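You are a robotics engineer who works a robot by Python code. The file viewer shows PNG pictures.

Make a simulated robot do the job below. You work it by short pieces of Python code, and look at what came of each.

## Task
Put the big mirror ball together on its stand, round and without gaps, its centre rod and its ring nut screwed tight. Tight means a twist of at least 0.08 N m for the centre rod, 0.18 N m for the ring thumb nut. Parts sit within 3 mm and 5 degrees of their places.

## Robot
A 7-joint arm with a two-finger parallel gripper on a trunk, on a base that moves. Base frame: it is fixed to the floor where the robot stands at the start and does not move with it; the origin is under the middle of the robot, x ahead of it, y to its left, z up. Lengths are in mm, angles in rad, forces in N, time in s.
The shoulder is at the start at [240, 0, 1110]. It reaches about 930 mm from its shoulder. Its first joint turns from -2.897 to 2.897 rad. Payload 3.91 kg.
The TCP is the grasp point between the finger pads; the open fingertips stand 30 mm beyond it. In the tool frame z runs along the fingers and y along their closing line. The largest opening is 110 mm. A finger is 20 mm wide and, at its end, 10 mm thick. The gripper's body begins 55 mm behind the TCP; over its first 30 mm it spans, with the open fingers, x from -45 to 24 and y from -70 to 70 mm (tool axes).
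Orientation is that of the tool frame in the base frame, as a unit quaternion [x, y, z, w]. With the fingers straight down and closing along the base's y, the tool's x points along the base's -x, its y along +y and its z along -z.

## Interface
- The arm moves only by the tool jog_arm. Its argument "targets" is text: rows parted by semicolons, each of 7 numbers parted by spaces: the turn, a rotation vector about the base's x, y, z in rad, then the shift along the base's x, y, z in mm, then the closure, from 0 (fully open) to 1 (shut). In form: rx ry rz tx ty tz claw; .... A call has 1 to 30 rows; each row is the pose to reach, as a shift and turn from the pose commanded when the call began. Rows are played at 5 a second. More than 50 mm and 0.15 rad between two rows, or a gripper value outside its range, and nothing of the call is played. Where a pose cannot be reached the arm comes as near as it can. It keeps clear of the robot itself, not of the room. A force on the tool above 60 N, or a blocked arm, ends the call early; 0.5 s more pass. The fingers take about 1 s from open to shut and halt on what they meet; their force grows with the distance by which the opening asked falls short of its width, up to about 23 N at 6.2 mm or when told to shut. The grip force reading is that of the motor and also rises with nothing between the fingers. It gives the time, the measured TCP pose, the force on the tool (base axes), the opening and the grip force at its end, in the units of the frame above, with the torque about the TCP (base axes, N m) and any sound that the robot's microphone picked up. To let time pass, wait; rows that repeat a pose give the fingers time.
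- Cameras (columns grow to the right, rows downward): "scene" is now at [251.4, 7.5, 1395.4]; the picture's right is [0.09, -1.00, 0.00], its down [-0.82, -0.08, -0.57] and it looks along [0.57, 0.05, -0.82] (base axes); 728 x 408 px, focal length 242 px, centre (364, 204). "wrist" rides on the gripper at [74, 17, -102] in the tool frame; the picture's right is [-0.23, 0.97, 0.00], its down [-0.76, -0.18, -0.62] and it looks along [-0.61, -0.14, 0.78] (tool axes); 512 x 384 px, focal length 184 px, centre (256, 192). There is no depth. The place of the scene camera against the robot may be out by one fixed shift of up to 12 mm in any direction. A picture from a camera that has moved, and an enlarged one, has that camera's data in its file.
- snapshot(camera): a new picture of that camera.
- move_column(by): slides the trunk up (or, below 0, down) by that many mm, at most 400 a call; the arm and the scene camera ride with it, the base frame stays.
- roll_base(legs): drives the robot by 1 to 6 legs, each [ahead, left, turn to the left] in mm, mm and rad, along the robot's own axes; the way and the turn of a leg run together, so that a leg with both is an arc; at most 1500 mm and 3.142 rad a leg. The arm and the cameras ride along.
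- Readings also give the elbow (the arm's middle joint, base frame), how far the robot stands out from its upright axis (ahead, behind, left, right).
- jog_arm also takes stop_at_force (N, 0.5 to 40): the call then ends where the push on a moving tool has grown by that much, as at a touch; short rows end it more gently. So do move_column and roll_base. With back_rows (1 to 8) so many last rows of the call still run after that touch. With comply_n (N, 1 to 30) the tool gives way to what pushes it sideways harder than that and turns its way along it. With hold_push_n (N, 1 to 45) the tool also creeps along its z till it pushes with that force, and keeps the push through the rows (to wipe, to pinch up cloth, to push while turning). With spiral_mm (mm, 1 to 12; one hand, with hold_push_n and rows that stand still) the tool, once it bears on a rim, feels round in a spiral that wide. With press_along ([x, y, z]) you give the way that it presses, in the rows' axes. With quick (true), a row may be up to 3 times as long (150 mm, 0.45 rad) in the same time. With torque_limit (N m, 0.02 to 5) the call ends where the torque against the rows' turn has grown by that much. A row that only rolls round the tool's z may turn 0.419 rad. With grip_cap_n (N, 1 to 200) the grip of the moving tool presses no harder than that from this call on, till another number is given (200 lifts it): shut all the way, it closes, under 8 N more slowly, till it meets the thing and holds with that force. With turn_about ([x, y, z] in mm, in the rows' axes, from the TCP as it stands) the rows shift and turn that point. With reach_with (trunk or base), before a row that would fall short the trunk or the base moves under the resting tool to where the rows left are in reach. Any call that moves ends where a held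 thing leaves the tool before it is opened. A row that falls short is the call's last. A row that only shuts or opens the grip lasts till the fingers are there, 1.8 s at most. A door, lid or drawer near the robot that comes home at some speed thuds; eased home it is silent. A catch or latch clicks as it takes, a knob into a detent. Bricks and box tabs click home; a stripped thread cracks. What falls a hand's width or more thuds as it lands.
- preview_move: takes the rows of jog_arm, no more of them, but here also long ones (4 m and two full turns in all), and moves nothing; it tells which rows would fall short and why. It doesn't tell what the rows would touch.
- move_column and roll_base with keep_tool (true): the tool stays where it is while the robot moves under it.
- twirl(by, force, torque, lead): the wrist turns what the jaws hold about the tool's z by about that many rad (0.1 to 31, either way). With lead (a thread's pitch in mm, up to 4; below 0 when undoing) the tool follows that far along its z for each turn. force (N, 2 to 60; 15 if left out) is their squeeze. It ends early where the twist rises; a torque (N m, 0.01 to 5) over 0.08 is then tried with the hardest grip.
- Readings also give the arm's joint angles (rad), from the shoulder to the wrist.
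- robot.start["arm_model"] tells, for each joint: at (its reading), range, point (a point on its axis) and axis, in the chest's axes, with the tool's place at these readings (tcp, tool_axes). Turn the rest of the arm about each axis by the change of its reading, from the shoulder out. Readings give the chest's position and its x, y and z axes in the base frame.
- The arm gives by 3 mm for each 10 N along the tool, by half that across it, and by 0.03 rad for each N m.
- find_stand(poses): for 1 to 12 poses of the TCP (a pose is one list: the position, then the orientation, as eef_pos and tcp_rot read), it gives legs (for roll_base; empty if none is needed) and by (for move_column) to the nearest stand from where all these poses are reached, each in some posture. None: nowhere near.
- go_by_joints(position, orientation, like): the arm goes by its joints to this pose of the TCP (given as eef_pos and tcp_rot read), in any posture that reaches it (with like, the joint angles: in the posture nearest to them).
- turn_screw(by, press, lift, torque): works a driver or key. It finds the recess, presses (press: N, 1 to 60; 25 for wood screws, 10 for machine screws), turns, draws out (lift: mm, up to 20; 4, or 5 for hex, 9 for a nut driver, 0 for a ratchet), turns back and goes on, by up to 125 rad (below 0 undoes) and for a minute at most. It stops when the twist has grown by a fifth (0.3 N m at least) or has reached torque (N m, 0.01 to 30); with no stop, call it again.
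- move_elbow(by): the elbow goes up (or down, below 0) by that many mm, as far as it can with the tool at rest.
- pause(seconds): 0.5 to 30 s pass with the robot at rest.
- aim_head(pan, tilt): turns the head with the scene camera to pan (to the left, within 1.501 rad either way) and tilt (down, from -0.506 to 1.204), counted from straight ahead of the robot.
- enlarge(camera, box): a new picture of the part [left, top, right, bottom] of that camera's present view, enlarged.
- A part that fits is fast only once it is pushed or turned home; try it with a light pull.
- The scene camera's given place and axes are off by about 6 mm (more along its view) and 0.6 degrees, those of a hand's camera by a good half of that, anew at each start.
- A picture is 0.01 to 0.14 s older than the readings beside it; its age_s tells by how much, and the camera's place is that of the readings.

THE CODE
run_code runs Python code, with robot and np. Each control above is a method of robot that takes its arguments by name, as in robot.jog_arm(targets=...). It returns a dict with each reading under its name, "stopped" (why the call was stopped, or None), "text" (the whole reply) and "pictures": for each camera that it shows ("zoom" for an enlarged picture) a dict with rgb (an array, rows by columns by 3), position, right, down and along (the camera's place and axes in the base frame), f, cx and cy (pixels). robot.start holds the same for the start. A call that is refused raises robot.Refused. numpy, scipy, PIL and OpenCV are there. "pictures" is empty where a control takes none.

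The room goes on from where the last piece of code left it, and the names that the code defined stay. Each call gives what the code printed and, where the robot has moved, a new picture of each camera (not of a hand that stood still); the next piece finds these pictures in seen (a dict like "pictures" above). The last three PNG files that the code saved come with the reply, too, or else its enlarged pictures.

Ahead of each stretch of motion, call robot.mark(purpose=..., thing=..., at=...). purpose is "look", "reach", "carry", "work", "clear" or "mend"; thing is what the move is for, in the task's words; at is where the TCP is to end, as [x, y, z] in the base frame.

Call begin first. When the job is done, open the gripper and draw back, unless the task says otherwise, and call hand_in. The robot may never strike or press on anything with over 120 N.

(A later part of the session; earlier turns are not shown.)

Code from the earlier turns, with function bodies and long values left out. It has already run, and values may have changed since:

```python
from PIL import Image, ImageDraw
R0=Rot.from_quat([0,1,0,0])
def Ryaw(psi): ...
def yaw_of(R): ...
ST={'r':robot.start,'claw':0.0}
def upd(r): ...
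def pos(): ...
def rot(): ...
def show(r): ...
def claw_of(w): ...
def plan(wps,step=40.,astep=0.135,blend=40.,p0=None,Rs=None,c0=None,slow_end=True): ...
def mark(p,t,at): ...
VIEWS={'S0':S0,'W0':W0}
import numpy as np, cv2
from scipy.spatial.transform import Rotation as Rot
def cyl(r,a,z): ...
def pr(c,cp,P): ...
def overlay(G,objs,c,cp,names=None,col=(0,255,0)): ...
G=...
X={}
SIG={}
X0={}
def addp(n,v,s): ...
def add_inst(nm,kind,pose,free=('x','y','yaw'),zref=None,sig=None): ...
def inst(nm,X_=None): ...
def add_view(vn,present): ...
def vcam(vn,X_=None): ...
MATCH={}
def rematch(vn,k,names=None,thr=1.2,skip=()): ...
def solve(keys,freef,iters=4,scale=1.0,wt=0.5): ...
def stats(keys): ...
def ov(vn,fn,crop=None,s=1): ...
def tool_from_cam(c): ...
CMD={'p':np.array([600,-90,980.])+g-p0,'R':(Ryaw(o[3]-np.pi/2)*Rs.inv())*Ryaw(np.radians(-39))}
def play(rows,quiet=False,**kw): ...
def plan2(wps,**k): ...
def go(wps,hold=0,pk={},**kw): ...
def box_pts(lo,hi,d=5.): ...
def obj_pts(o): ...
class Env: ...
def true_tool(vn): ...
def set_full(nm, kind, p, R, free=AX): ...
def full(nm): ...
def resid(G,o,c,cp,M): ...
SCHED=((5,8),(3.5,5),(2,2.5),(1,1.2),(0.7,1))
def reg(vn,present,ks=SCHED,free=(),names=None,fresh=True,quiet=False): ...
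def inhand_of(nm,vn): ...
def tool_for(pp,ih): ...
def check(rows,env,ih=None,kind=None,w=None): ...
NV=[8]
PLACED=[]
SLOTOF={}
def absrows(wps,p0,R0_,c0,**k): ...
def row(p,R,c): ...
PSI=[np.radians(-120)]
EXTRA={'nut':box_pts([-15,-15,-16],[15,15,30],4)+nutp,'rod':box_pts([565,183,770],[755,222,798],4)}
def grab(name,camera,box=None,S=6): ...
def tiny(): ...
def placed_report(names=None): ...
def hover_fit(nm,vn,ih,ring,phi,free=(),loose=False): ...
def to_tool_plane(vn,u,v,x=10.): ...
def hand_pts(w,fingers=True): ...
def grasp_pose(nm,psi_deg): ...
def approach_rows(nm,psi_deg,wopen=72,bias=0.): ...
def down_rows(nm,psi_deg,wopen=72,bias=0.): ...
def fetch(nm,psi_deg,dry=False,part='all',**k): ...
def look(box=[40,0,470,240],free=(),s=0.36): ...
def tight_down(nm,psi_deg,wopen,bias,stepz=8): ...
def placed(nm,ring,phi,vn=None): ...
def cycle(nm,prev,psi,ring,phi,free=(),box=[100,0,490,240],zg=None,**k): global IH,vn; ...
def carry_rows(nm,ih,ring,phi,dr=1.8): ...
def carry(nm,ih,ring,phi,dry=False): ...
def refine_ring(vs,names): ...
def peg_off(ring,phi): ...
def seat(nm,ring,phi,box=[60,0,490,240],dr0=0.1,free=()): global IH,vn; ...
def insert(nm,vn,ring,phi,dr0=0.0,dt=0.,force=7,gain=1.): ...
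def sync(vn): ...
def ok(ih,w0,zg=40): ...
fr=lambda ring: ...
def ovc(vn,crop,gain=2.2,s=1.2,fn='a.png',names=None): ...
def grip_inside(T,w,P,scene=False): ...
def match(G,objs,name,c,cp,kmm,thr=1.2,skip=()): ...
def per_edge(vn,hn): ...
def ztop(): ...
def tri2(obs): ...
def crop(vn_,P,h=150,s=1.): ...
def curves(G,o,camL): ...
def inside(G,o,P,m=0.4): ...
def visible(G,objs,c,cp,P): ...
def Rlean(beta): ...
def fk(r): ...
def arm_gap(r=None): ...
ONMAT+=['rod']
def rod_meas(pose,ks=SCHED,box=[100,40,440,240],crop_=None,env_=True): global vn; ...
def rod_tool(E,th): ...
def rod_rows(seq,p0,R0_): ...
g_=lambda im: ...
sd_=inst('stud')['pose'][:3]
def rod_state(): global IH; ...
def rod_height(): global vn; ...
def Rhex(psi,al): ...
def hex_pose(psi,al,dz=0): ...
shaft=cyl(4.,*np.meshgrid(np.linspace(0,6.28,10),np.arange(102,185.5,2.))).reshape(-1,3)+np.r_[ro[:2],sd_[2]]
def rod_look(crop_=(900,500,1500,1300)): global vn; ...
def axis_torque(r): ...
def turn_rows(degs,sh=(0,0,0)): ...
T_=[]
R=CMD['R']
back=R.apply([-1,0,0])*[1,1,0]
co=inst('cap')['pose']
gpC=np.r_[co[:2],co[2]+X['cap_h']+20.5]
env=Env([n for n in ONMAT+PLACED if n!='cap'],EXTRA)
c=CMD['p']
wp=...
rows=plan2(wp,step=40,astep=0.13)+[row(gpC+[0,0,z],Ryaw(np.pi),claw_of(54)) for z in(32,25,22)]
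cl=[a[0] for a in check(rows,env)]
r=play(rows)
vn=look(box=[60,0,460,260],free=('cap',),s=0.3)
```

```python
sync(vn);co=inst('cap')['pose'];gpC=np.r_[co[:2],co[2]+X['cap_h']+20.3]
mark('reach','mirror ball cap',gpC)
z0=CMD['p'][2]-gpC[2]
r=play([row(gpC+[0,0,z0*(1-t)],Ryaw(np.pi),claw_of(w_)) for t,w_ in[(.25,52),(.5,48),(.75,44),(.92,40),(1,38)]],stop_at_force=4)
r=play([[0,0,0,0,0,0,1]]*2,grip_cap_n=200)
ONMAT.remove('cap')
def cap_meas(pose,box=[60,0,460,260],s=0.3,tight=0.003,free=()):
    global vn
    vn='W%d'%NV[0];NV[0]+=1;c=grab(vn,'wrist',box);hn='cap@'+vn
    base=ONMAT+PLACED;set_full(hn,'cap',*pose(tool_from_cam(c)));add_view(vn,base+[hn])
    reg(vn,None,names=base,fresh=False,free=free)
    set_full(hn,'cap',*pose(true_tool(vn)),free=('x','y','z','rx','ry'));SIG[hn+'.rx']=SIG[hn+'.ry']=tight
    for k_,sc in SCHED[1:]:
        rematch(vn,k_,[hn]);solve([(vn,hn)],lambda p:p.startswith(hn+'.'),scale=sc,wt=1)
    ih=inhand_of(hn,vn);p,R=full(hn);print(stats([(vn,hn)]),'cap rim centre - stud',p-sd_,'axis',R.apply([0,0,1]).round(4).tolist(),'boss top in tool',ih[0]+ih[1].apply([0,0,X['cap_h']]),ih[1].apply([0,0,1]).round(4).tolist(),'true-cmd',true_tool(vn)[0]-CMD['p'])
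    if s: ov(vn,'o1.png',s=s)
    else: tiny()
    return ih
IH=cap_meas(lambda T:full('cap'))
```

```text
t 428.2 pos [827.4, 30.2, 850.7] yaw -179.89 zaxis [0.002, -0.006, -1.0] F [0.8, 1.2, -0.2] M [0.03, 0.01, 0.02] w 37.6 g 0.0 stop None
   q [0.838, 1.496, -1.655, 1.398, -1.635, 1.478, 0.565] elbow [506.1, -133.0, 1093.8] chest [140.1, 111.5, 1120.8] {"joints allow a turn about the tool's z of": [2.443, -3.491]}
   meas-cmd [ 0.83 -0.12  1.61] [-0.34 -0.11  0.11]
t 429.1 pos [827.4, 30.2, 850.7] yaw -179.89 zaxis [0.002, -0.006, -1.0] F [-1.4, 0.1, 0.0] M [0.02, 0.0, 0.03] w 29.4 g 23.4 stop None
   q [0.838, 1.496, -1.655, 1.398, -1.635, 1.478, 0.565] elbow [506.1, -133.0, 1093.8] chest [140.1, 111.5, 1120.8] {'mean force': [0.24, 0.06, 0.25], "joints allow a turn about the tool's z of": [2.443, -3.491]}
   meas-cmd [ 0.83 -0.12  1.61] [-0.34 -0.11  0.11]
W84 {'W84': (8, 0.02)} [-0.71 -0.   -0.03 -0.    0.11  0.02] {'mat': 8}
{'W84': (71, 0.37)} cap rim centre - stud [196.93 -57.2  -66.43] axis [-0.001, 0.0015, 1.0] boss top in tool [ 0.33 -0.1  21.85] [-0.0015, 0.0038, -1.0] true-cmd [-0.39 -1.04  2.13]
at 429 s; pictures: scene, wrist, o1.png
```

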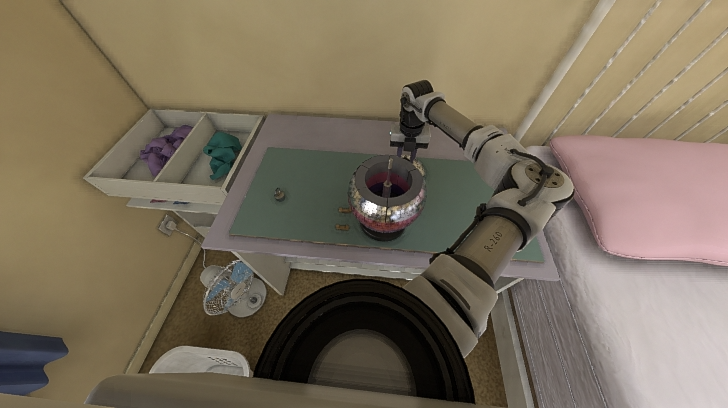

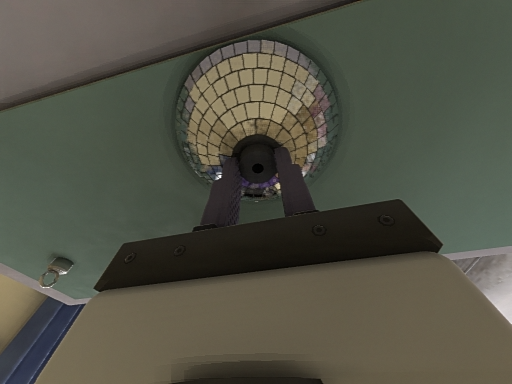

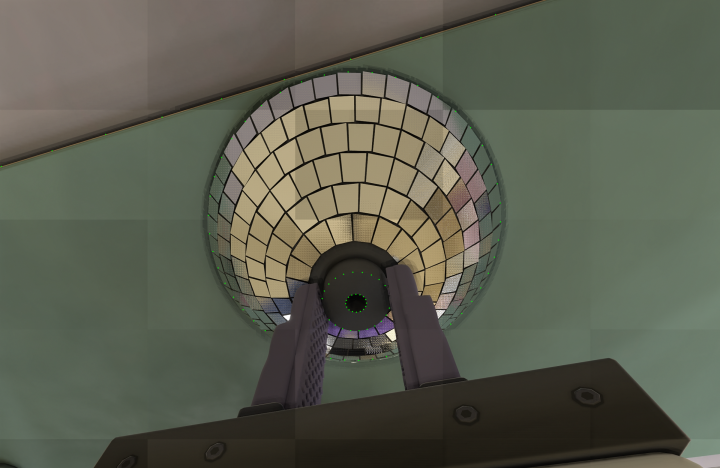

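```python
sync(vn);c=CMD['p'];ax_=np.r_[(sd_[:2]+0.5*np.array([0.3,0.28])),0]
def cap_tool(zrim,dxy=(0,0)): return tool_for((ax_+[dxy[0],dxy[1],zrim],Rot.from_rotvec([0,0,(CMD['R']*IH[1]).as_rotvec()[2]])),IH)
zt=sd_[2]+184.5;hp,hR=cap_tool(zt+8+7.4)
wp=[(c+[3,-1,170],hR,1),(np.r_[c[:2]+(hp-c)[:2]*0.3,hp[2]+16],hR,1),(hp+[0,0,16],hR,1)]
rows=[row(c+[0,0,z],CMD['R'],1) for z in(5,16)]+absrows(wp,c+[0,0,16],CMD['R'],1,step=34,blend=50)+[row(hp+[0,0,z],hR,1) for z in(11,7,3.5,0)]
cpts=IH[1].apply(np.r_[obj_pts(dict(kind='cap',pose=np.zeros(6)))[::5],cyl(*np.meshgrid(np.linspace(0,56,15),np.linspace(0,6.28,40)),-7.4).reshape(-1,3),cyl(*np.meshgrid(np.linspace(56,79,7),np.linspace(0,6.28,60)),0).reshape(-1,3)])+IH[0]
cl=[env.clr((Rot.from_rotvec(q[:3])*CMD['R']).apply(cpts)+CMD['p']+q[3:6])[0] for q in rows];print(len(rows),cl);assert min(cl[:-3])>14
mark('carry','mirror ball cap',cap_tool(sd_[2]+120)[0]);r=play(rows)
IH0=IH;IH=cap_meas(lambda T:(T[0]+T[1].apply(IH0[0]),T[1]*IH0[1]),box=[0,0,512,260],s=0.33)
```

```text
20 [46.3, 46.3, 46.7, 40.4, 30.8, 28.8, 29.8, 32.8, 40.4, inf, 58.6, 39.7, 29.9, 24.5, 24.5, 24.5, 19.5, 15.5, 12.0, 8.5]
t 433.4 pos [630.5, 87.4, 1116.4] yaw -179.89 zaxis [0.0, -0.006, -1.0] F [0.4, -1.2, -0.7] M [0.0, 0.04, 0.01] w 29.4 g 23.3 stop None
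   q [1.159, 1.899, -1.208, 2.037, -1.112, 1.731, 0.974] elbow [402.7, -183.0, 1250.6] chest [140.4, 110.0, 1122.1] {"joints allow a turn about the tool's z of": [1.047, -4.014]}
   meas-cmd [ 1.02  0.89 -1.15] [-0.13 -0.09 -0.1 ]
W85 {'W85': (88, 0.73)} [ 0.51 -1.14 -0.98  0.15  0.1  -0.05] {'mat': 50, 'kE_s': 6, 'kC_s': 15, 'kD_s': 13, 'gD_s': 4}
{'W85': (75, 0.42)} cap rim centre - stud [ -0.46   0.21 196.86] axis [0.0004, 0.0023, 1.0] boss top in tool [ 0.3  -0.1  21.91] [-0.0011, 0.0007, -1.0] true-cmd [-0.56  0.18 -2.98]
at 433 s; pictures: scene, wrist, o1.png
```

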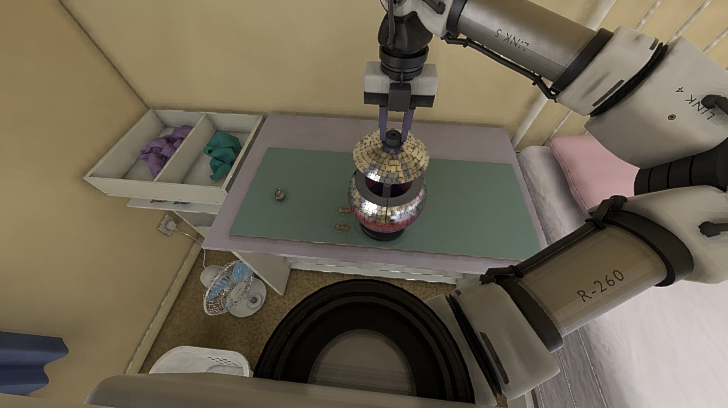

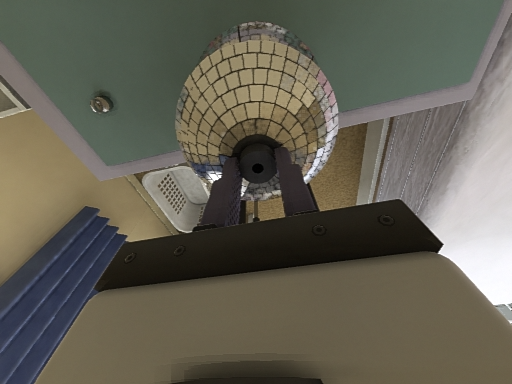

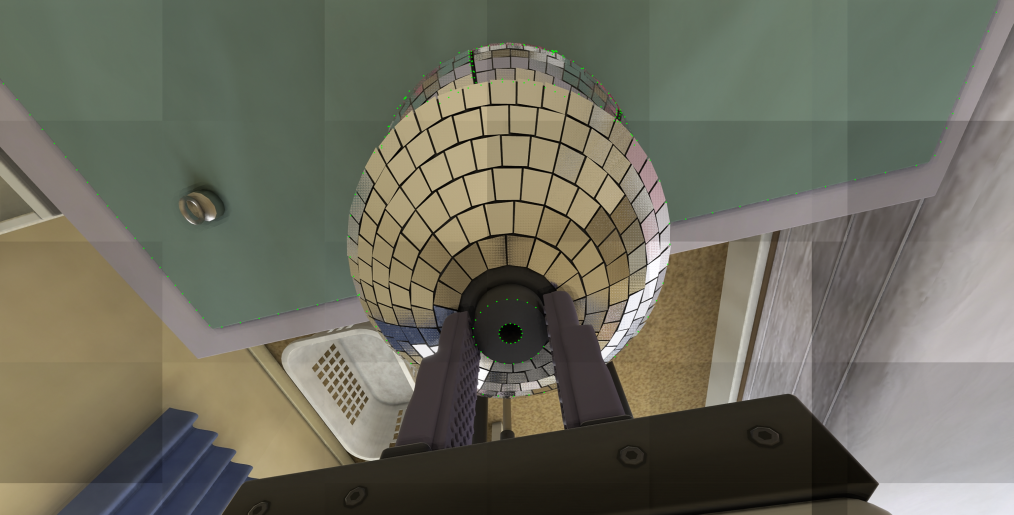

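```python
e=full('cap@'+vn)[0]-sd_;Zrim=e[2];z_h=pos()[2]
zs=np.r_[2,4,6,8,10,12.5,15,18,22,26,30,35,40,45,50,55,60,64,67,69.5,71.5,73.5,75.5,77,78.5,80]
rows=[[0,0,0,0.5,-0.1,-z,1] for z in zs]
r=play(rows,stop_at_force=5);print('rim over plate about',Zrim-(z_h-pos()[2]))
IH0=IH;IH=cap_meas(lambda T:(T[0]+T[1].apply(IH0[0]),T[1]*IH0[1]),box=[0,0,512,260],s=0)
```

```text
t 439.1 pos [630.2, 86.8, 1037.6] yaw -179.89 zaxis [0.002, -0.006, -1.0] F [0.0, 0.0, -0.4] M [0.0, -0.01, -0.01] w 29.4 g 22.9 stop None
   q [1.168, 1.813, -1.36, 2.135, -1.257, 1.62, 0.998] elbow [407.4, -195.7, 1217.6] chest [140.2, 110.0, 1122.1] {"joints allow a turn about the tool's z of": [2.094, -4.014]}
   meas-cmd [0.22 0.39 0.05] [-0.13 -0.2  -0.1 ]
rim over plate about 118.06027699399556
W86 {'W86': (99, 0.77)} [ 1.14  2.8   2.67 -0.41 -0.12  0.09] {'mat': 35, 'kE_s': 7, 'kC_s': 13, 'kD_s': 11, 'gA_s': 4, 'gC_s': 6, 'gF_s': 11, 'gD_s': 12}
{'W86': (76, 1.2)} cap rim centre - stud [  2.06   0.15 124.99] axis [0.0027, 0.0085, 1.0] boss top in tool [ 0.61 -0.13 20.63] [0.0042, 0.006, -1.0] true-cmd [1.21 0.74 3.87]
at 439 s; pictures: scene, wrist
```

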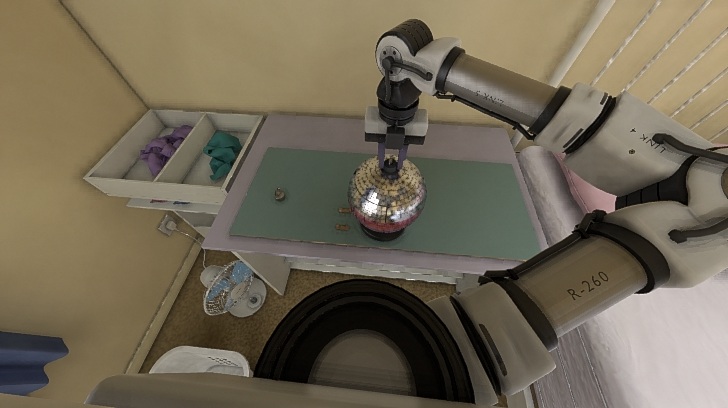

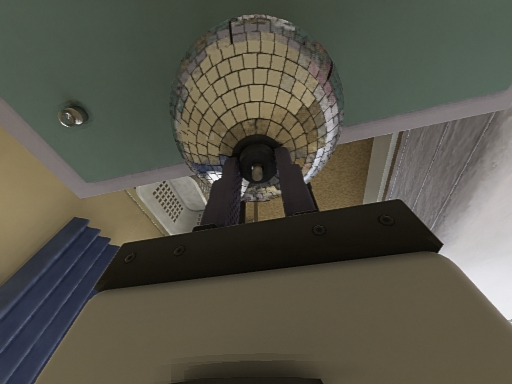

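```python
z_h=pos()[2]
r=play([[0,0,0,0,0,-z,1] for z in(1,2,3,4,5,6)],stop_at_force=4);print('went down',z_h-pos()[2],'rim over plate',pos()[2]-74.4-sd_[2])
r=robot.enlarge(camera='scene',box=[335,150,440,225])
```

```text
t 440.3 pos [630.2, 86.8, 1037.6] yaw -179.89 zaxis [0.002, -0.006, -1.0] F [0.0, 0.8, 0.4] M [0.0, -0.06, 0.01] w 29.4 g 23.1 stop stopped in row 3: the force on the tool changed by as much as was asked; the commanded pose now lies on the row's line, as far along as the tool got
   q [1.169, 1.813, -1.36, 2.135, -1.257, 1.62, 0.998] elbow [407.4, -195.7, 1217.6] chest [140.3, 110.0, 1122.0] {"joints allow a turn about the tool's z of": [2.094, -4.014], 'stopped in row 3': "the force on the tool changed by as much as was asked; the commanded pose now lies on the row's line, as far along as the tool got"}
   meas-cmd [0. 0. 0.] [0. 0. 0.]
went down 0.0 rim over plate 119.88654816989754
at 440 s; pictures: scene, wrist, 2193_zoom.png
```

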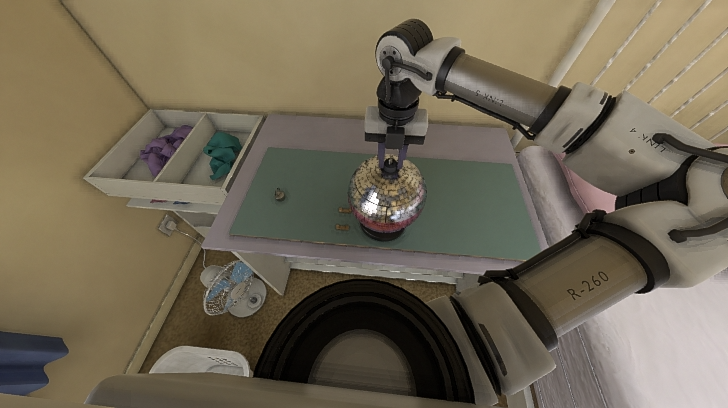

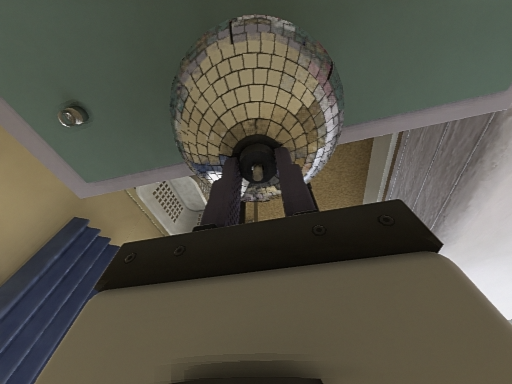

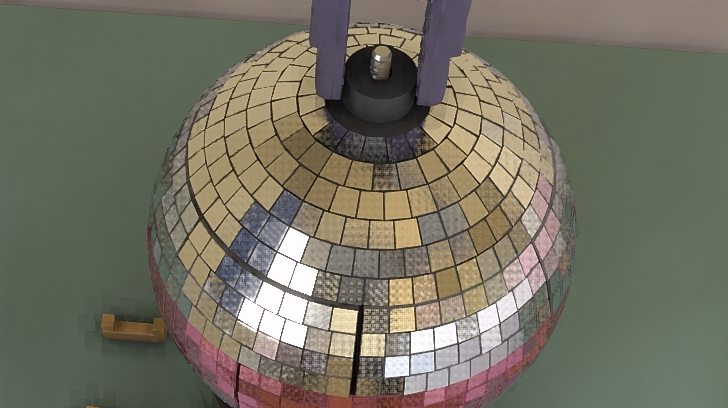

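```python
curves1=curves
def curves(G,o,camL):
    if o['kind']!='nut': return curves1(G,o,camL)
    out=[];r,h=G['nut_r'],G['nut_h'];a0=np.arctan2(camL[1],camL[0]);da=np.arccos(min(r/np.hypot(camL[0],camL[1]),.99))
    out.append((lambda t:cyl(r,a0+(t-.5)*2*(da+0.6),h),20,'top'))
    out.append((lambda t:cyl(r,a0+(t-.5)*2*da*.95,0),14,'bot'))
    for s in(-1,1): out.append((lambda t,s=s:cyl(r,a0+s*da,(0.15+.7*t)*h),4,'side'))
    def tor(t,s):
        a=np.radians(-50)+t*np.radians(280);C=np.stack([G['nut_R']*np.cos(a),0*a,G['nut_z']+G['nut_R']*np.sin(a)],1);T=np.stack([-np.sin(a),0*a,np.cos(a)],1)
        n=np.cross(T,camL-C);n/=np.linalg.norm(n,axis=1)[:,None];return C+s*G['nut_t']*n
    for s in(-1,1): out.append((lambda t,s=s:tor(t,s),18,'ring'))
    return out
for k_,v_,s_ in[('nut_r',15,2),('nut_h',15,3),('nut_R',11,2),('nut_z',27,3),('nut_t',2.5,.7)]: G[k_]=v_;addp(k_,v_,s_)
NVW=['W0','S1','W21','W71','W76','W74','W82','W85']
for v in NVW:
    if 'nut' not in VIEWS[v]['present']: VIEWS[v]['present']=VIEWS[v]['present']+['nut']
best=None
for y0 in(0,30,60,90,120,150):
    add_inst('nut','nut',[681.2,416.2,0,np.radians(y0),0,0],('x','y','yaw'),['zm'],sig=dict(yaw=1))
    for k_ in G:
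        if k_.startswith('nut'): X[k_]=G[k_]
    for k_,sc in[(4,6),(2.5,4),(1.5,2),(0.8,1)]:
        for v in NVW: rematch(v,k_,['nut'])
        keys=[q for q in MATCH if q[1]=='nut'];solve(keys,lambda p:p.startswith('nut'),scale=sc,iters=3)
    r_=np.concatenate([resid(X,inst('nut'),VIEWS[q[0]],vcam(q[0]),MATCH[q]) for q in keys]);s_=(np.abs(r_)<1).sum()
    if best is None or s_>best[0]: best=(s_,{k:v for k,v in X.items() if k.startswith('nut')},len(r_))
X.update(best[1]);print(best[0],best[2],{k:round(float(v),2) for k,v in best[1].items()})
ims=[]
for v,h_ in[('W21',130),('W71',130),('W76',130),('W82',110)]:
    c=VIEWS[v];im=overlay(X,{'nut':inst('nut')},c,vcam(v),col=(255,0,0));u=pr(c,vcam(v),inst('nut')['pose'][None,:3]+[0,0,20])[0][0].astype(int)+h_
    ims.append(cv2.resize(cv2.copyMakeBorder(im,h_,h_,h_,h_,0)[u[1]-h_:u[1]+h_,u[0]-h_:u[0]+h_],(260,260)))
Image.fromarray(np.hstack(ims)).save('a.png')
```

```text
156 389 {'nut_r': 14.1, 'nut_h': 16.19, 'nut_R': 11.29, 'nut_z': 25.93, 'nut_t': 2.72, 'nut.x': 680.92, 'nut.y': 418.94, 'nut.z': 0.0, 'nut.yaw': 1.62, 'nut.rx': 0.0, 'nut.ry': 0.0}
at 440 s; pictures: a.png
```

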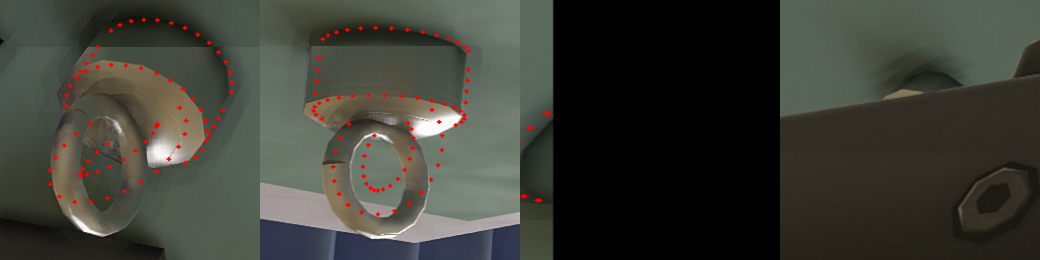

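```python
CMD['p']=pos()-[0.2,1.2,0];c=CMD['p'].copy();R=CMD['R'];mark('clear','mirror ball cap',c+[0,0,50])
r=play([row(c,R,claw_of(52))]+[row(c+[0,0,z],R,claw_of(52)) for z in(10,26,42,50)],quiet=True)
add_inst('cap_s','cap',[*sd_[:2],sd_[2]+120,0,0,0],('x','y','z'),sig=dict(x=1,y=1,z=1));PLACED.append('cap_s');SLOTOF['cap_s']=(-1,0)
EXTRA.pop('nut');env=Env(PLACED,EXTRA)
no=inst('nut')['pose'];gpN=np.r_[no[:2],X['zm']+35.];psN=np.radians(-110)
c=CMD['p']
rows=plan2([(np.r_[c[:2]+(gpN-c)[:2]*0.5,c[2]-8],Ryaw(np.radians(-145)),claw_of(52)),(gpN+[0,0,110],Ryaw(psN),claw_of(52)),(gpN+[0,0,70],Ryaw(psN),claw_of(52))],step=42)+[row(gpN+[0,0,z],Ryaw(psN),claw_of(52)) for z in(60,55)]
cl=[a[0] for a in check(rows,env)];print(cl);assert min(cl)>15
mark('reach','ring nut',gpN);r=play(rows);arm_gap()
X['nut_z']=X0['nut_z']=32;X0['nut_r']=14.8
vn=look(box=[60,0,460,260],s=0);VIEWS[vn]['present']=VIEWS[vn]['present']+['nut']
NVW=['W0','S1','W21','W71','W74','W85',vn];best=None;X_s={k:v for k,v in X.items() if k.startswith('nut')}
for y0 in(0,30,60,90,120,150):
    X.update(X_s);X['nut.yaw']=X0['nut.yaw']=np.radians(y0)
    for k_,sc in[(4,6),(2.5,4),(1.5,2),(0.8,1)]:
        for v in NVW: rematch(v,k_,['nut'])
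        keys=[q for q in MATCH if q[1]=='nut' and q[0] in NVW];solve(keys,lambda p:p.startswith('nut'),scale=sc,iters=3)
    r_=np.concatenate([resid(X,inst('nut'),VIEWS[q[0]],vcam(q[0]),MATCH[q]) for q in keys]);s_=(np.abs(r_)<1).sum()
    if best is None or s_>best[0]: best=(s_,{k:v for k,v in X.items() if k.startswith('nut')},len(r_))
X.update(best[1]);print(best[0],best[2],{k:round(float(v),2) for k,v in best[1].items()})
ovc(vn,(900,450,1500,1150),gain=1.7,s=0.7,names=['nut'])
```

```text
[28.6, 29.4, 50.1, inf, inf, inf, inf, inf, inf, inf, inf, inf, inf, inf, inf]
t 445.5 pos [683.3, 422.7, 857.1] yaw -110.11 zaxis [-0.0033, -0.0023, -1.0] F [0.3, -0.3, -0.3] M [-0.02, -0.01, 0.01] w 52.3 g 0.1 stop None
   q [0.199, 1.571, -1.724, 1.63, -1.578, 1.419, 0.215] elbow [600.1, 72.9, 1118.5] chest [138.6, 110.9, 1123.7] {"joints allow a turn about the tool's z of": [2.793, -3.142]}
   meas-cmd [ 2.38  3.76 -1.1 ] [-0.13  0.19 -0.11]
axis-to-ball: upper arm, elbow, forearm [155, 138, 138] elbow [ 598.   74. 1118.] wrist [ 683.  421. 1063.]
W87 {'W87': (17, 0.32)} [-0.05 -0.86 -0.18 -0.13  0.01  0.03] {'mat': 17}
true-cmd [1.83 0.48 0.14] [-0.13  0.1  -0.03]
293 526 {'nut_r': 14.62, 'nut_h': 16.1, 'nut_R': 11.79, 'nut_z': 31.12, 'nut_t': 2.45, 'nut.x': 681.4, 'nut.y': 419.81, 'nut.z': 0.0, 'nut.yaw': -0.15, 'nut.rx': 0.0, 'nut.ry': 0.0}
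at 446 s; pictures: scene, wrist, a.png
```

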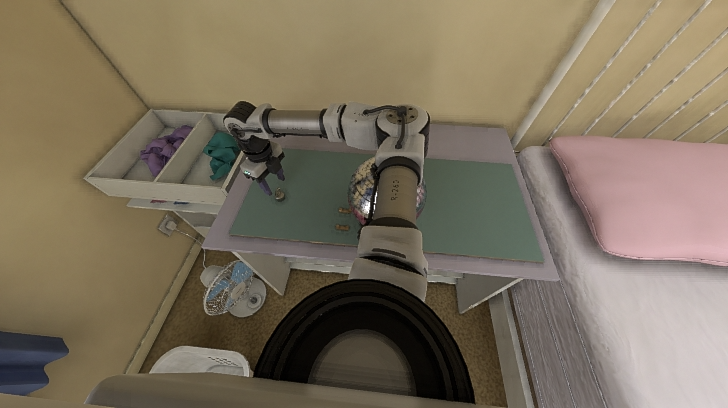

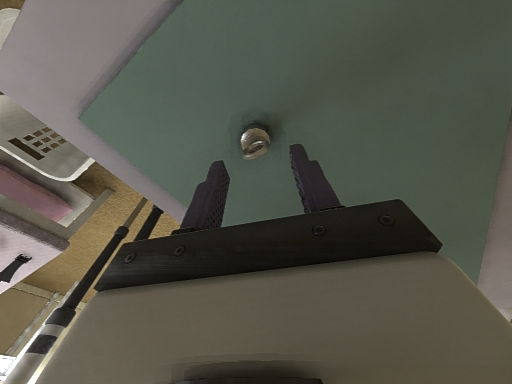

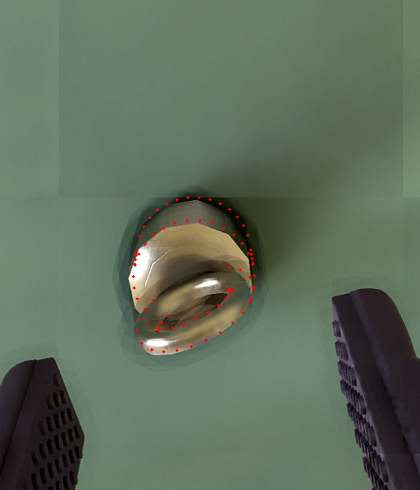

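```python
import inspect
print(pos(), rot(), CMD, ST)
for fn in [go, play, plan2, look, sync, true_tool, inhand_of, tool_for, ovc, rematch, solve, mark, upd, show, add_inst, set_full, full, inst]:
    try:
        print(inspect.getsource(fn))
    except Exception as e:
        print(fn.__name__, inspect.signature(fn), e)
print(inst('nut'), full('nut'))
```

```text
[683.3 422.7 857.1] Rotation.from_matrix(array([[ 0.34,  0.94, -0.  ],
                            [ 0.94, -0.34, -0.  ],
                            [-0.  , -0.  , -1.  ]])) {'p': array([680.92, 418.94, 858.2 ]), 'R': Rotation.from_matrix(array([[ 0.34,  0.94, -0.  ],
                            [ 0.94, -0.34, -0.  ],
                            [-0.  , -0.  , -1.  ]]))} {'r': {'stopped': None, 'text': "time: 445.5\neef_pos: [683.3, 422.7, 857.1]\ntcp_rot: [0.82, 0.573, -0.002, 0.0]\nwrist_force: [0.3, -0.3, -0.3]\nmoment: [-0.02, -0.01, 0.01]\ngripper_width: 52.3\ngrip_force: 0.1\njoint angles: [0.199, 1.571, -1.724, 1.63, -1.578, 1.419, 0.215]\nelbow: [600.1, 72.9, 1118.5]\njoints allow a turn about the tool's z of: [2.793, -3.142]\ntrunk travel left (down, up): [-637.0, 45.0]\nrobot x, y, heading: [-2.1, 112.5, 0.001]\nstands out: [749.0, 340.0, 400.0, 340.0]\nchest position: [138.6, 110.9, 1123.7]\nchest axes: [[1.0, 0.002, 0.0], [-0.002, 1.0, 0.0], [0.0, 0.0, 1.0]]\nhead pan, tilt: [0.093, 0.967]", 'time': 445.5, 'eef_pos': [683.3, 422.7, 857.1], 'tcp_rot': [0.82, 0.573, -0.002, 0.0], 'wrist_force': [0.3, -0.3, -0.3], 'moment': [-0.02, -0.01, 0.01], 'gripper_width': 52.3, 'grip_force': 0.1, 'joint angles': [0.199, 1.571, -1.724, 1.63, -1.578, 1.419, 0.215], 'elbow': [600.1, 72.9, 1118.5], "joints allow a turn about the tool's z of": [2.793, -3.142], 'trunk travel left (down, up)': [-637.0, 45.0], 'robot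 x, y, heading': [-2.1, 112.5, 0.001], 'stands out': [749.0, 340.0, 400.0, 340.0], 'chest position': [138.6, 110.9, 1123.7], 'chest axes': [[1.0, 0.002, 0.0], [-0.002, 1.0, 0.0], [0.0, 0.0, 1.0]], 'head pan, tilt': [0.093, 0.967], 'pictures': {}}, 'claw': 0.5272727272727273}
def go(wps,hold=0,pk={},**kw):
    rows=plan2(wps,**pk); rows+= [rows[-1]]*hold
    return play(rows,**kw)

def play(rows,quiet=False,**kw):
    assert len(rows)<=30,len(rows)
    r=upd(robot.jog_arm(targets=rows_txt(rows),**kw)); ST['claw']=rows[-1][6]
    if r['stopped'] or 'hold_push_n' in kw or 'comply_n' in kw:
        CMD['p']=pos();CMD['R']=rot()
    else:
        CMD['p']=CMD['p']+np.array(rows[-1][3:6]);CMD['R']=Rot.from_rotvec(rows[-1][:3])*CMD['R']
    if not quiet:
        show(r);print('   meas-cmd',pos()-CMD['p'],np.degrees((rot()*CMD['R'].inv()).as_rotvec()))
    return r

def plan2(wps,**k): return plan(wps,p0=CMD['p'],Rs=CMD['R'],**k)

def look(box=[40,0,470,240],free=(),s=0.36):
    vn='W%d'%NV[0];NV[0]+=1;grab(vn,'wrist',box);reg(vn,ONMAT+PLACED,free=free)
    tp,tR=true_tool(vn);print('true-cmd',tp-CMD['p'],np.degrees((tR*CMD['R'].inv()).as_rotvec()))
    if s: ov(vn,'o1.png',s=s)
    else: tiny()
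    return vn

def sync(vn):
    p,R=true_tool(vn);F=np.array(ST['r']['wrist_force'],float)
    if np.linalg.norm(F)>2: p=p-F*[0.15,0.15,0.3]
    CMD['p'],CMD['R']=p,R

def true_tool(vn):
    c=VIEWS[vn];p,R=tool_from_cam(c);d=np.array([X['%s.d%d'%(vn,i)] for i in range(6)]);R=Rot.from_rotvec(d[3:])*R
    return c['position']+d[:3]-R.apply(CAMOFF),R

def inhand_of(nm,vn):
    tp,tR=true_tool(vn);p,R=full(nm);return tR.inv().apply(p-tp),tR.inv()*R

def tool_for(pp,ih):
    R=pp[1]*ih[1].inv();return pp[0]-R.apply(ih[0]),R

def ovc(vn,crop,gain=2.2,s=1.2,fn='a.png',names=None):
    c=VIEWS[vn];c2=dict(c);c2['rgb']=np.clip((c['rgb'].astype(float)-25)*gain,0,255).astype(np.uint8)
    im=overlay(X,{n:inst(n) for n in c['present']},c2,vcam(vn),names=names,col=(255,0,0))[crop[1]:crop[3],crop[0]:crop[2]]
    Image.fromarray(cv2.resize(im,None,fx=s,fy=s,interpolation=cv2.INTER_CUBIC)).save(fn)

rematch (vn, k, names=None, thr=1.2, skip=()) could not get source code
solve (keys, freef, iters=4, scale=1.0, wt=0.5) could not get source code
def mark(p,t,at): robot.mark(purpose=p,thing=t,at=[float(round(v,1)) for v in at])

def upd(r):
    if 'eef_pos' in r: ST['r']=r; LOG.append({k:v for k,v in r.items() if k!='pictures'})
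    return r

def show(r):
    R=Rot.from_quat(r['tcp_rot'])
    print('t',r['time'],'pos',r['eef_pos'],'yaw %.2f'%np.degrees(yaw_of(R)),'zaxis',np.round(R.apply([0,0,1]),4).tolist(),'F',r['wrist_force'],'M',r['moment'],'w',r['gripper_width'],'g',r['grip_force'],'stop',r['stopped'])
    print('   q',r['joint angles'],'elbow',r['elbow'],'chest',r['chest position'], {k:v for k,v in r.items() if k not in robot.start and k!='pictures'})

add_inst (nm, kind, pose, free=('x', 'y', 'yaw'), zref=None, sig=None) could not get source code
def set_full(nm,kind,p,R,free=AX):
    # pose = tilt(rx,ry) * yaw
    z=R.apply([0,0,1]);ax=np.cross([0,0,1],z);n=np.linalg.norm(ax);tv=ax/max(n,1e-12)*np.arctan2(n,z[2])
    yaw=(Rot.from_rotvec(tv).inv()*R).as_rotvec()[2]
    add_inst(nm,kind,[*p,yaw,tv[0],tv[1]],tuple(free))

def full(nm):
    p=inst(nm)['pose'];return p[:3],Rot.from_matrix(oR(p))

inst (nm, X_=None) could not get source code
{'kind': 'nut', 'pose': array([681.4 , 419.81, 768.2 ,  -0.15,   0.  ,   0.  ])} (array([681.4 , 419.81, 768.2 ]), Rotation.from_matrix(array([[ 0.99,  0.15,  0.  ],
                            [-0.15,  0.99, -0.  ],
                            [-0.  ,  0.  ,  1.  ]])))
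at 446 s; pictures: none, as the robot has not moved
```

```python
print(VIEWS['W87'].keys(), VIEWS['W87']['rgb'].shape, VIEWS['W87']['f'], VIEWS['W87']['present'])
r=robot.snapshot(camera='wrist');c=r['pictures']['wrist']
Image.fromarray(cv2.resize(c['rgb'],None,fx=2,fy=2,interpolation=cv2.INTER_CUBIC)).save('w.png')
def prj(c,p):
    d=np.array(p)-np.array(c['position']);z=d@np.array(c['along']);return np.array([c['cx']+c['f']*(d@np.array(c['right']))/z,c['cy']+c['f']*(d@np.array(c['down']))/z])
u=prj(c,[681.4,419.8,790]);print(u)
print(prj(VIEWS['W87'],[681.4,419.8,790]))
print(true_tool('W87'))
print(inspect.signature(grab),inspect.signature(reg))
```

```text
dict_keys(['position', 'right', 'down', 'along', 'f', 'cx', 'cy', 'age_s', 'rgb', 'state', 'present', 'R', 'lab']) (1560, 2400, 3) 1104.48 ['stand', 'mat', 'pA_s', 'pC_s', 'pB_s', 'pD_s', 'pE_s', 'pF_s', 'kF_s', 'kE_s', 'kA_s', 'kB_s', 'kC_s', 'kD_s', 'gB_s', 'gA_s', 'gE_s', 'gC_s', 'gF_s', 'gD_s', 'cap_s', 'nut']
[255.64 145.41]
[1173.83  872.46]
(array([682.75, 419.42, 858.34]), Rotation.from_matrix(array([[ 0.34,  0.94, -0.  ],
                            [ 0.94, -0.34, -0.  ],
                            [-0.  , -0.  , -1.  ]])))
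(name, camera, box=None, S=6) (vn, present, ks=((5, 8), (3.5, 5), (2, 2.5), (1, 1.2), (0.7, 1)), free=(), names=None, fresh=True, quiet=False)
at 446 s; pictures: w.png
```

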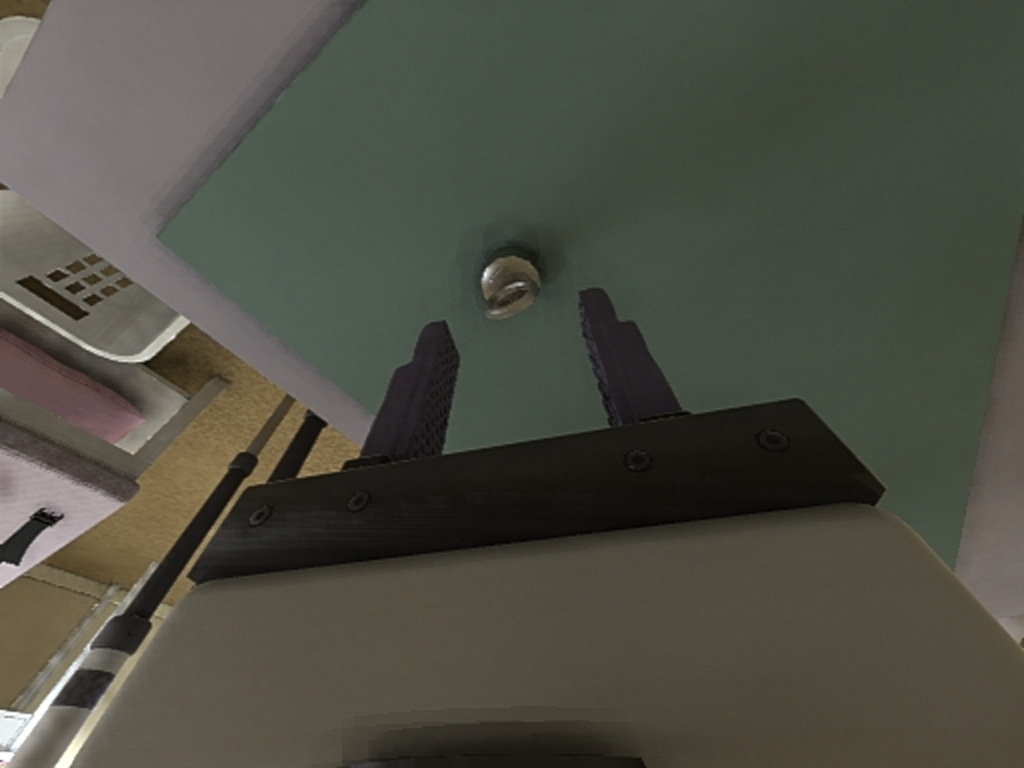

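```python
ovc('W87',[900,600,1450,1100],gain=2.0,s=2.0,fn='a.png',names=['nut'])
c=VIEWS['W87'];im=np.clip((c['rgb'].astype(float)-25)*2.0,0,255).astype(np.uint8)[600:1100,900:1450]
Image.fromarray(cv2.resize(im,None,fx=2,fy=2,interpolation=cv2.INTER_CUBIC)).save('b.png')
print({k:v for k,v in X.items() if k.startswith('n') or 'W87' in k})
print([ (k, 'nut' in VIEWS[k]['present']) for k in VIEWS if 'present' in VIEWS[k]][-12:])
print(vcam('W87'))
```

```text
{'nut_r': np.float64(14.617398419952224), 'nut_h': np.float64(16.10336697445239), 'nut_R': np.float64(11.78796125842696), 'nut_z': np.float64(31.12085250637092), 'nut_t': np.float64(2.4510306356502563), 'nut.x': np.float64(681.395488306208), 'nut.y': np.float64(419.8120026572936), 'nut.z': 0.0, 'nut.yaw': np.float64(-0.14587128955986228), 'nut.rx': 0.0, 'nut.ry': 0.0, 'W87.d0': np.float64(-0.045610508695951416), 'W87.d1': np.float64(-0.8584539882930944), 'W87.d2': np.float64(-0.1784081598422121), 'W87.d3': np.float64(-0.0022642241315328753), 'W87.d4': np.float64(0.00016376430358192961), 'W87.d5': np.float64(0.000525937221743559)}
[('W76', True), ('W77', False), ('W78', False), ('W79', False), ('W80', False), ('W81', False), ('W82', True), ('W83', False), ('W84', False), ('W85', True), ('W86', False), ('W87', True)]
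(array([723.39, 484.76, 961.36]), array([[ 0.84, -0.43, -0.34],
       [-0.55, -0.65, -0.52],
       [ 0.  ,  0.63, -0.78]]))
at 446 s; pictures: a.png, b.png
```

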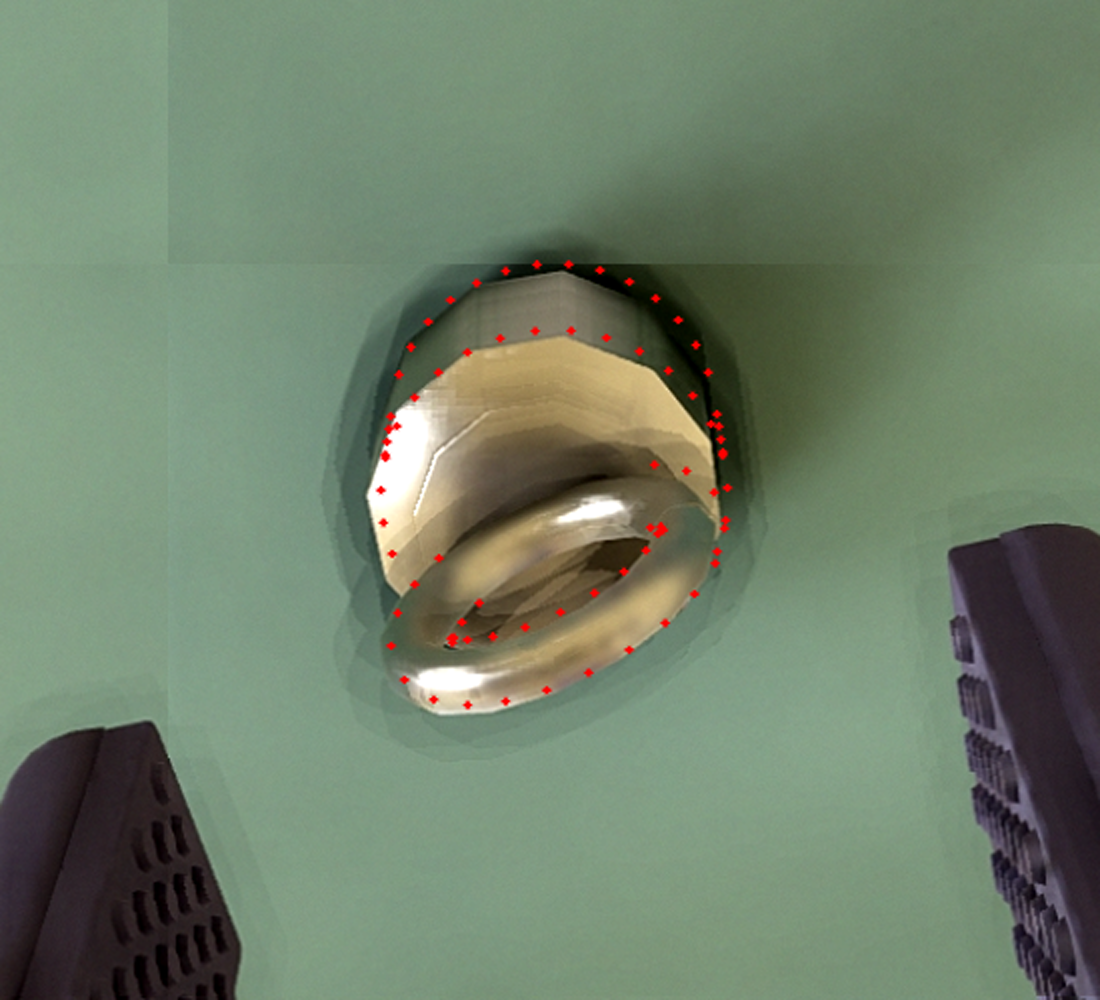

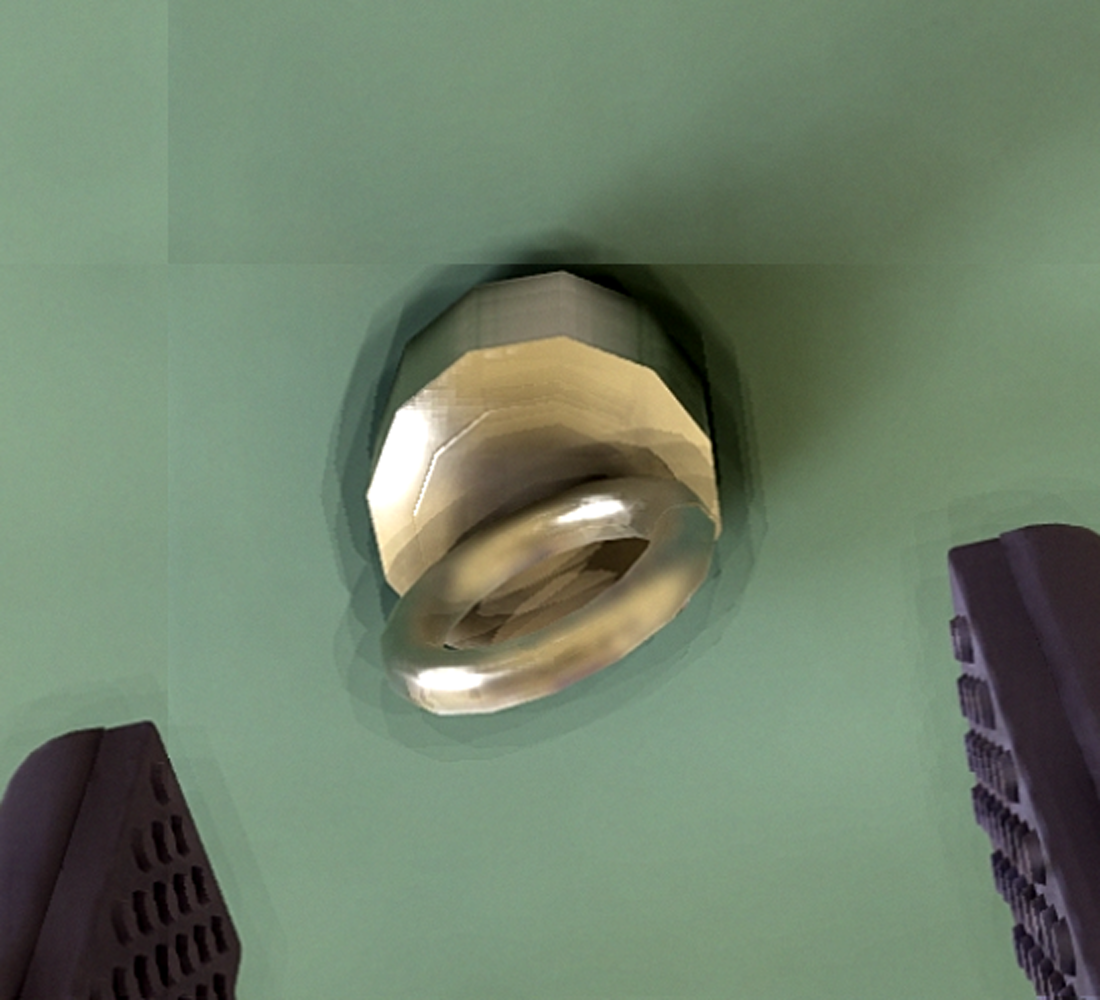

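```python
from scipy.optimize import least_squares
c=VIEWS['W87'];cp,cR=vcam('W87')
def P(vn,p):
    c=VIEWS[vn];cp,cR=vcam(vn);d=(np.atleast_2d(p)-cp)@cR
    return np.c_[c['cx']+c['f']*d[:,0]/d[:,2],c['cy']+c['f']*d[:,1]/d[:,2]]
top=np.array([(385,585),(368,495),(398,408),(471,351),(563,336),(653,367),(710,439),(721,530)],float)
bot=np.array([(405,343),(475,286),(561,271)],float)
cv=lambda a:(a+0.5)/2-0.5+[900,600]
top=cv(top);bot=cv(bot)
def res(v):
    x,y,r,h,a=v
    k=np.arange(8);A=a-k*np.pi/6
    pt=np.c_[x+r*np.cos(A),y+r*np.sin(A),np.full(8,X['zm']+h)]
    pb=pt[2:5].copy();pb[:,2]=X['zm']
    return np.r_[(P('W87',pt)-top).ravel(),(P('W87',pb)-bot).ravel()]
best=min((least_squares(res,[681,420,15,16,a]) for a in np.arange(0,6.28,0.5)),key=lambda s:s.cost)
print(best.x,np.degrees(best.x[4])%30,best.fun.round(1))
tp,tR=true_tool('W87');print(tp,np.degrees(yaw_of(tR)),tR.apply([0,1,0]),np.degrees(np.arctan2(*tR.apply([0,1,0])[1::-1])))
```

```text
[680.19 419.43 -15.12  15.56   6.13] 21.07523015212803 [ 0.8 -2.4 -0.3  0.2 -0.9  1.4 -1.4 -0.1  0.3 -0.4  0.3  1.   0.6  0.9  0.5 -0.8  0.3  0.  -0.9 -0.   0.8 -0. ]
[682.75 419.42 858.34] -110.03343793603062 [ 0.94 -0.34 -0.  ] -20.03357939603027
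at 446 s; pictures: none, as the robot has not moved
```

```python
X['nut.x'],X['nut.y']=680.19,419.43;X['nut_r']=14.9;X['nut_h']=15.6
sync('W87')
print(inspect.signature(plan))
gp=np.array([680.19,419.43,803.2]);gR=Ryaw(np.radians(-114))
print(gR.as_matrix().round(3), np.degrees(yaw_of(gR)))
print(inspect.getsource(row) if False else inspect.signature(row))
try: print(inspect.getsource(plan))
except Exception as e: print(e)
```

```text
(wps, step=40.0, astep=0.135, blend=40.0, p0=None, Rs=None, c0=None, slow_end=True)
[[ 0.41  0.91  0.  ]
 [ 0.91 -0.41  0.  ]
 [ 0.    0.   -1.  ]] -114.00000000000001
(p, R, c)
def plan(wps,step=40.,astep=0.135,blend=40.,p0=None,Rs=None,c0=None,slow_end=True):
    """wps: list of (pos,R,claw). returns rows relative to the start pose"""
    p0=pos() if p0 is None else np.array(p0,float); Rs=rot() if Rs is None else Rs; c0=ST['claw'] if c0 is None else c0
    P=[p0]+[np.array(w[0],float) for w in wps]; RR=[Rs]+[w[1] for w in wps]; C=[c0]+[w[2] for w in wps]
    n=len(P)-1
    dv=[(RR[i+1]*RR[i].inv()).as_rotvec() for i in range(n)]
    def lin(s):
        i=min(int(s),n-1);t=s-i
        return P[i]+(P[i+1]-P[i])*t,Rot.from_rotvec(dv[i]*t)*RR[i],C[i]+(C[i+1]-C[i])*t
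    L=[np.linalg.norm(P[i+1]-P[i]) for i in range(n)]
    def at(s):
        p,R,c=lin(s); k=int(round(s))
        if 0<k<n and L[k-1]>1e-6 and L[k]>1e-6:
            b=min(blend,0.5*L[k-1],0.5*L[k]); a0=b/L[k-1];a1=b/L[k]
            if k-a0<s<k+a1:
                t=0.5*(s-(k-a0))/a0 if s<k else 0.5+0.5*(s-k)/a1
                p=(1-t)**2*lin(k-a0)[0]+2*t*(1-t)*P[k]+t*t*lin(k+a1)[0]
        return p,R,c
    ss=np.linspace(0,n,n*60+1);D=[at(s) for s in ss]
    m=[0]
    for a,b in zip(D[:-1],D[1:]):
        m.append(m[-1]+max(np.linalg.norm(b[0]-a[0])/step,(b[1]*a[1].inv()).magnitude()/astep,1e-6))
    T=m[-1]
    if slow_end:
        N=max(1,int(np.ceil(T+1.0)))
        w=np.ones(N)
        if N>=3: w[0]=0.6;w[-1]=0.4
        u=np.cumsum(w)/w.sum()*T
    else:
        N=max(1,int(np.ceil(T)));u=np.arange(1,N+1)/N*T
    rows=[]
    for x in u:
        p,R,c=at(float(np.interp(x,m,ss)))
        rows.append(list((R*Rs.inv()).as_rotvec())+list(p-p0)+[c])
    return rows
at 446 s; pictures: none, as the robot has not moved
```

```python
mark('reach','ring nut',gp)
r=go([(gp+[0,0,30],gR,claw_of(44)),(gp+[0,0,5],gR,claw_of(42))],pk=dict(step=14,blend=10),stop_at_force=None) if False else go([(gp+[0,0,30],gR,claw_of(44)),(gp+[0,0,5],gR,claw_of(42))],pk=dict(step=14,blend=10))
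vn=look(box=[100,0,420,280],s=0)
u=P(vn,gp*[1,1,0]+[0,0,785])[0].astype(int);print(u)
ovc(vn,[u[0]-400,u[1]-350,u[0]+400,u[1]+400],gain=2.0,s=1.4,fn='a.png',names=['nut'])
```

```text
t 447.2 pos [677.7, 421.7, 808.9] yaw -113.99 zaxis [-0.0034, -0.0022, -1.0] F [0.4, 0.3, -0.6] M [0.01, 0.01, 0.02] w 46.2 g 0.0 stop None
   q [0.188, 1.51, -1.791, 1.613, -1.641, 1.356, 0.288] elbow [597.9, 79.8, 1092.8] chest [138.6, 110.9, 1123.7] {"joints allow a turn about the tool's z of": [2.967, -3.142]}
   meas-cmd [-2.49  2.27  0.7 ] [-0.12  0.19  0.01]
W88 {'W88': (6, 0.08)} [-0.31 -0.86  0.07 -0.11  0.08  0.03] {'mat': 6}
true-cmd [-1.15 -0.7   1.33] [-0.2   0.17  0.07]
[952 993]
at 447 s; pictures: scene, wrist, a.png
```

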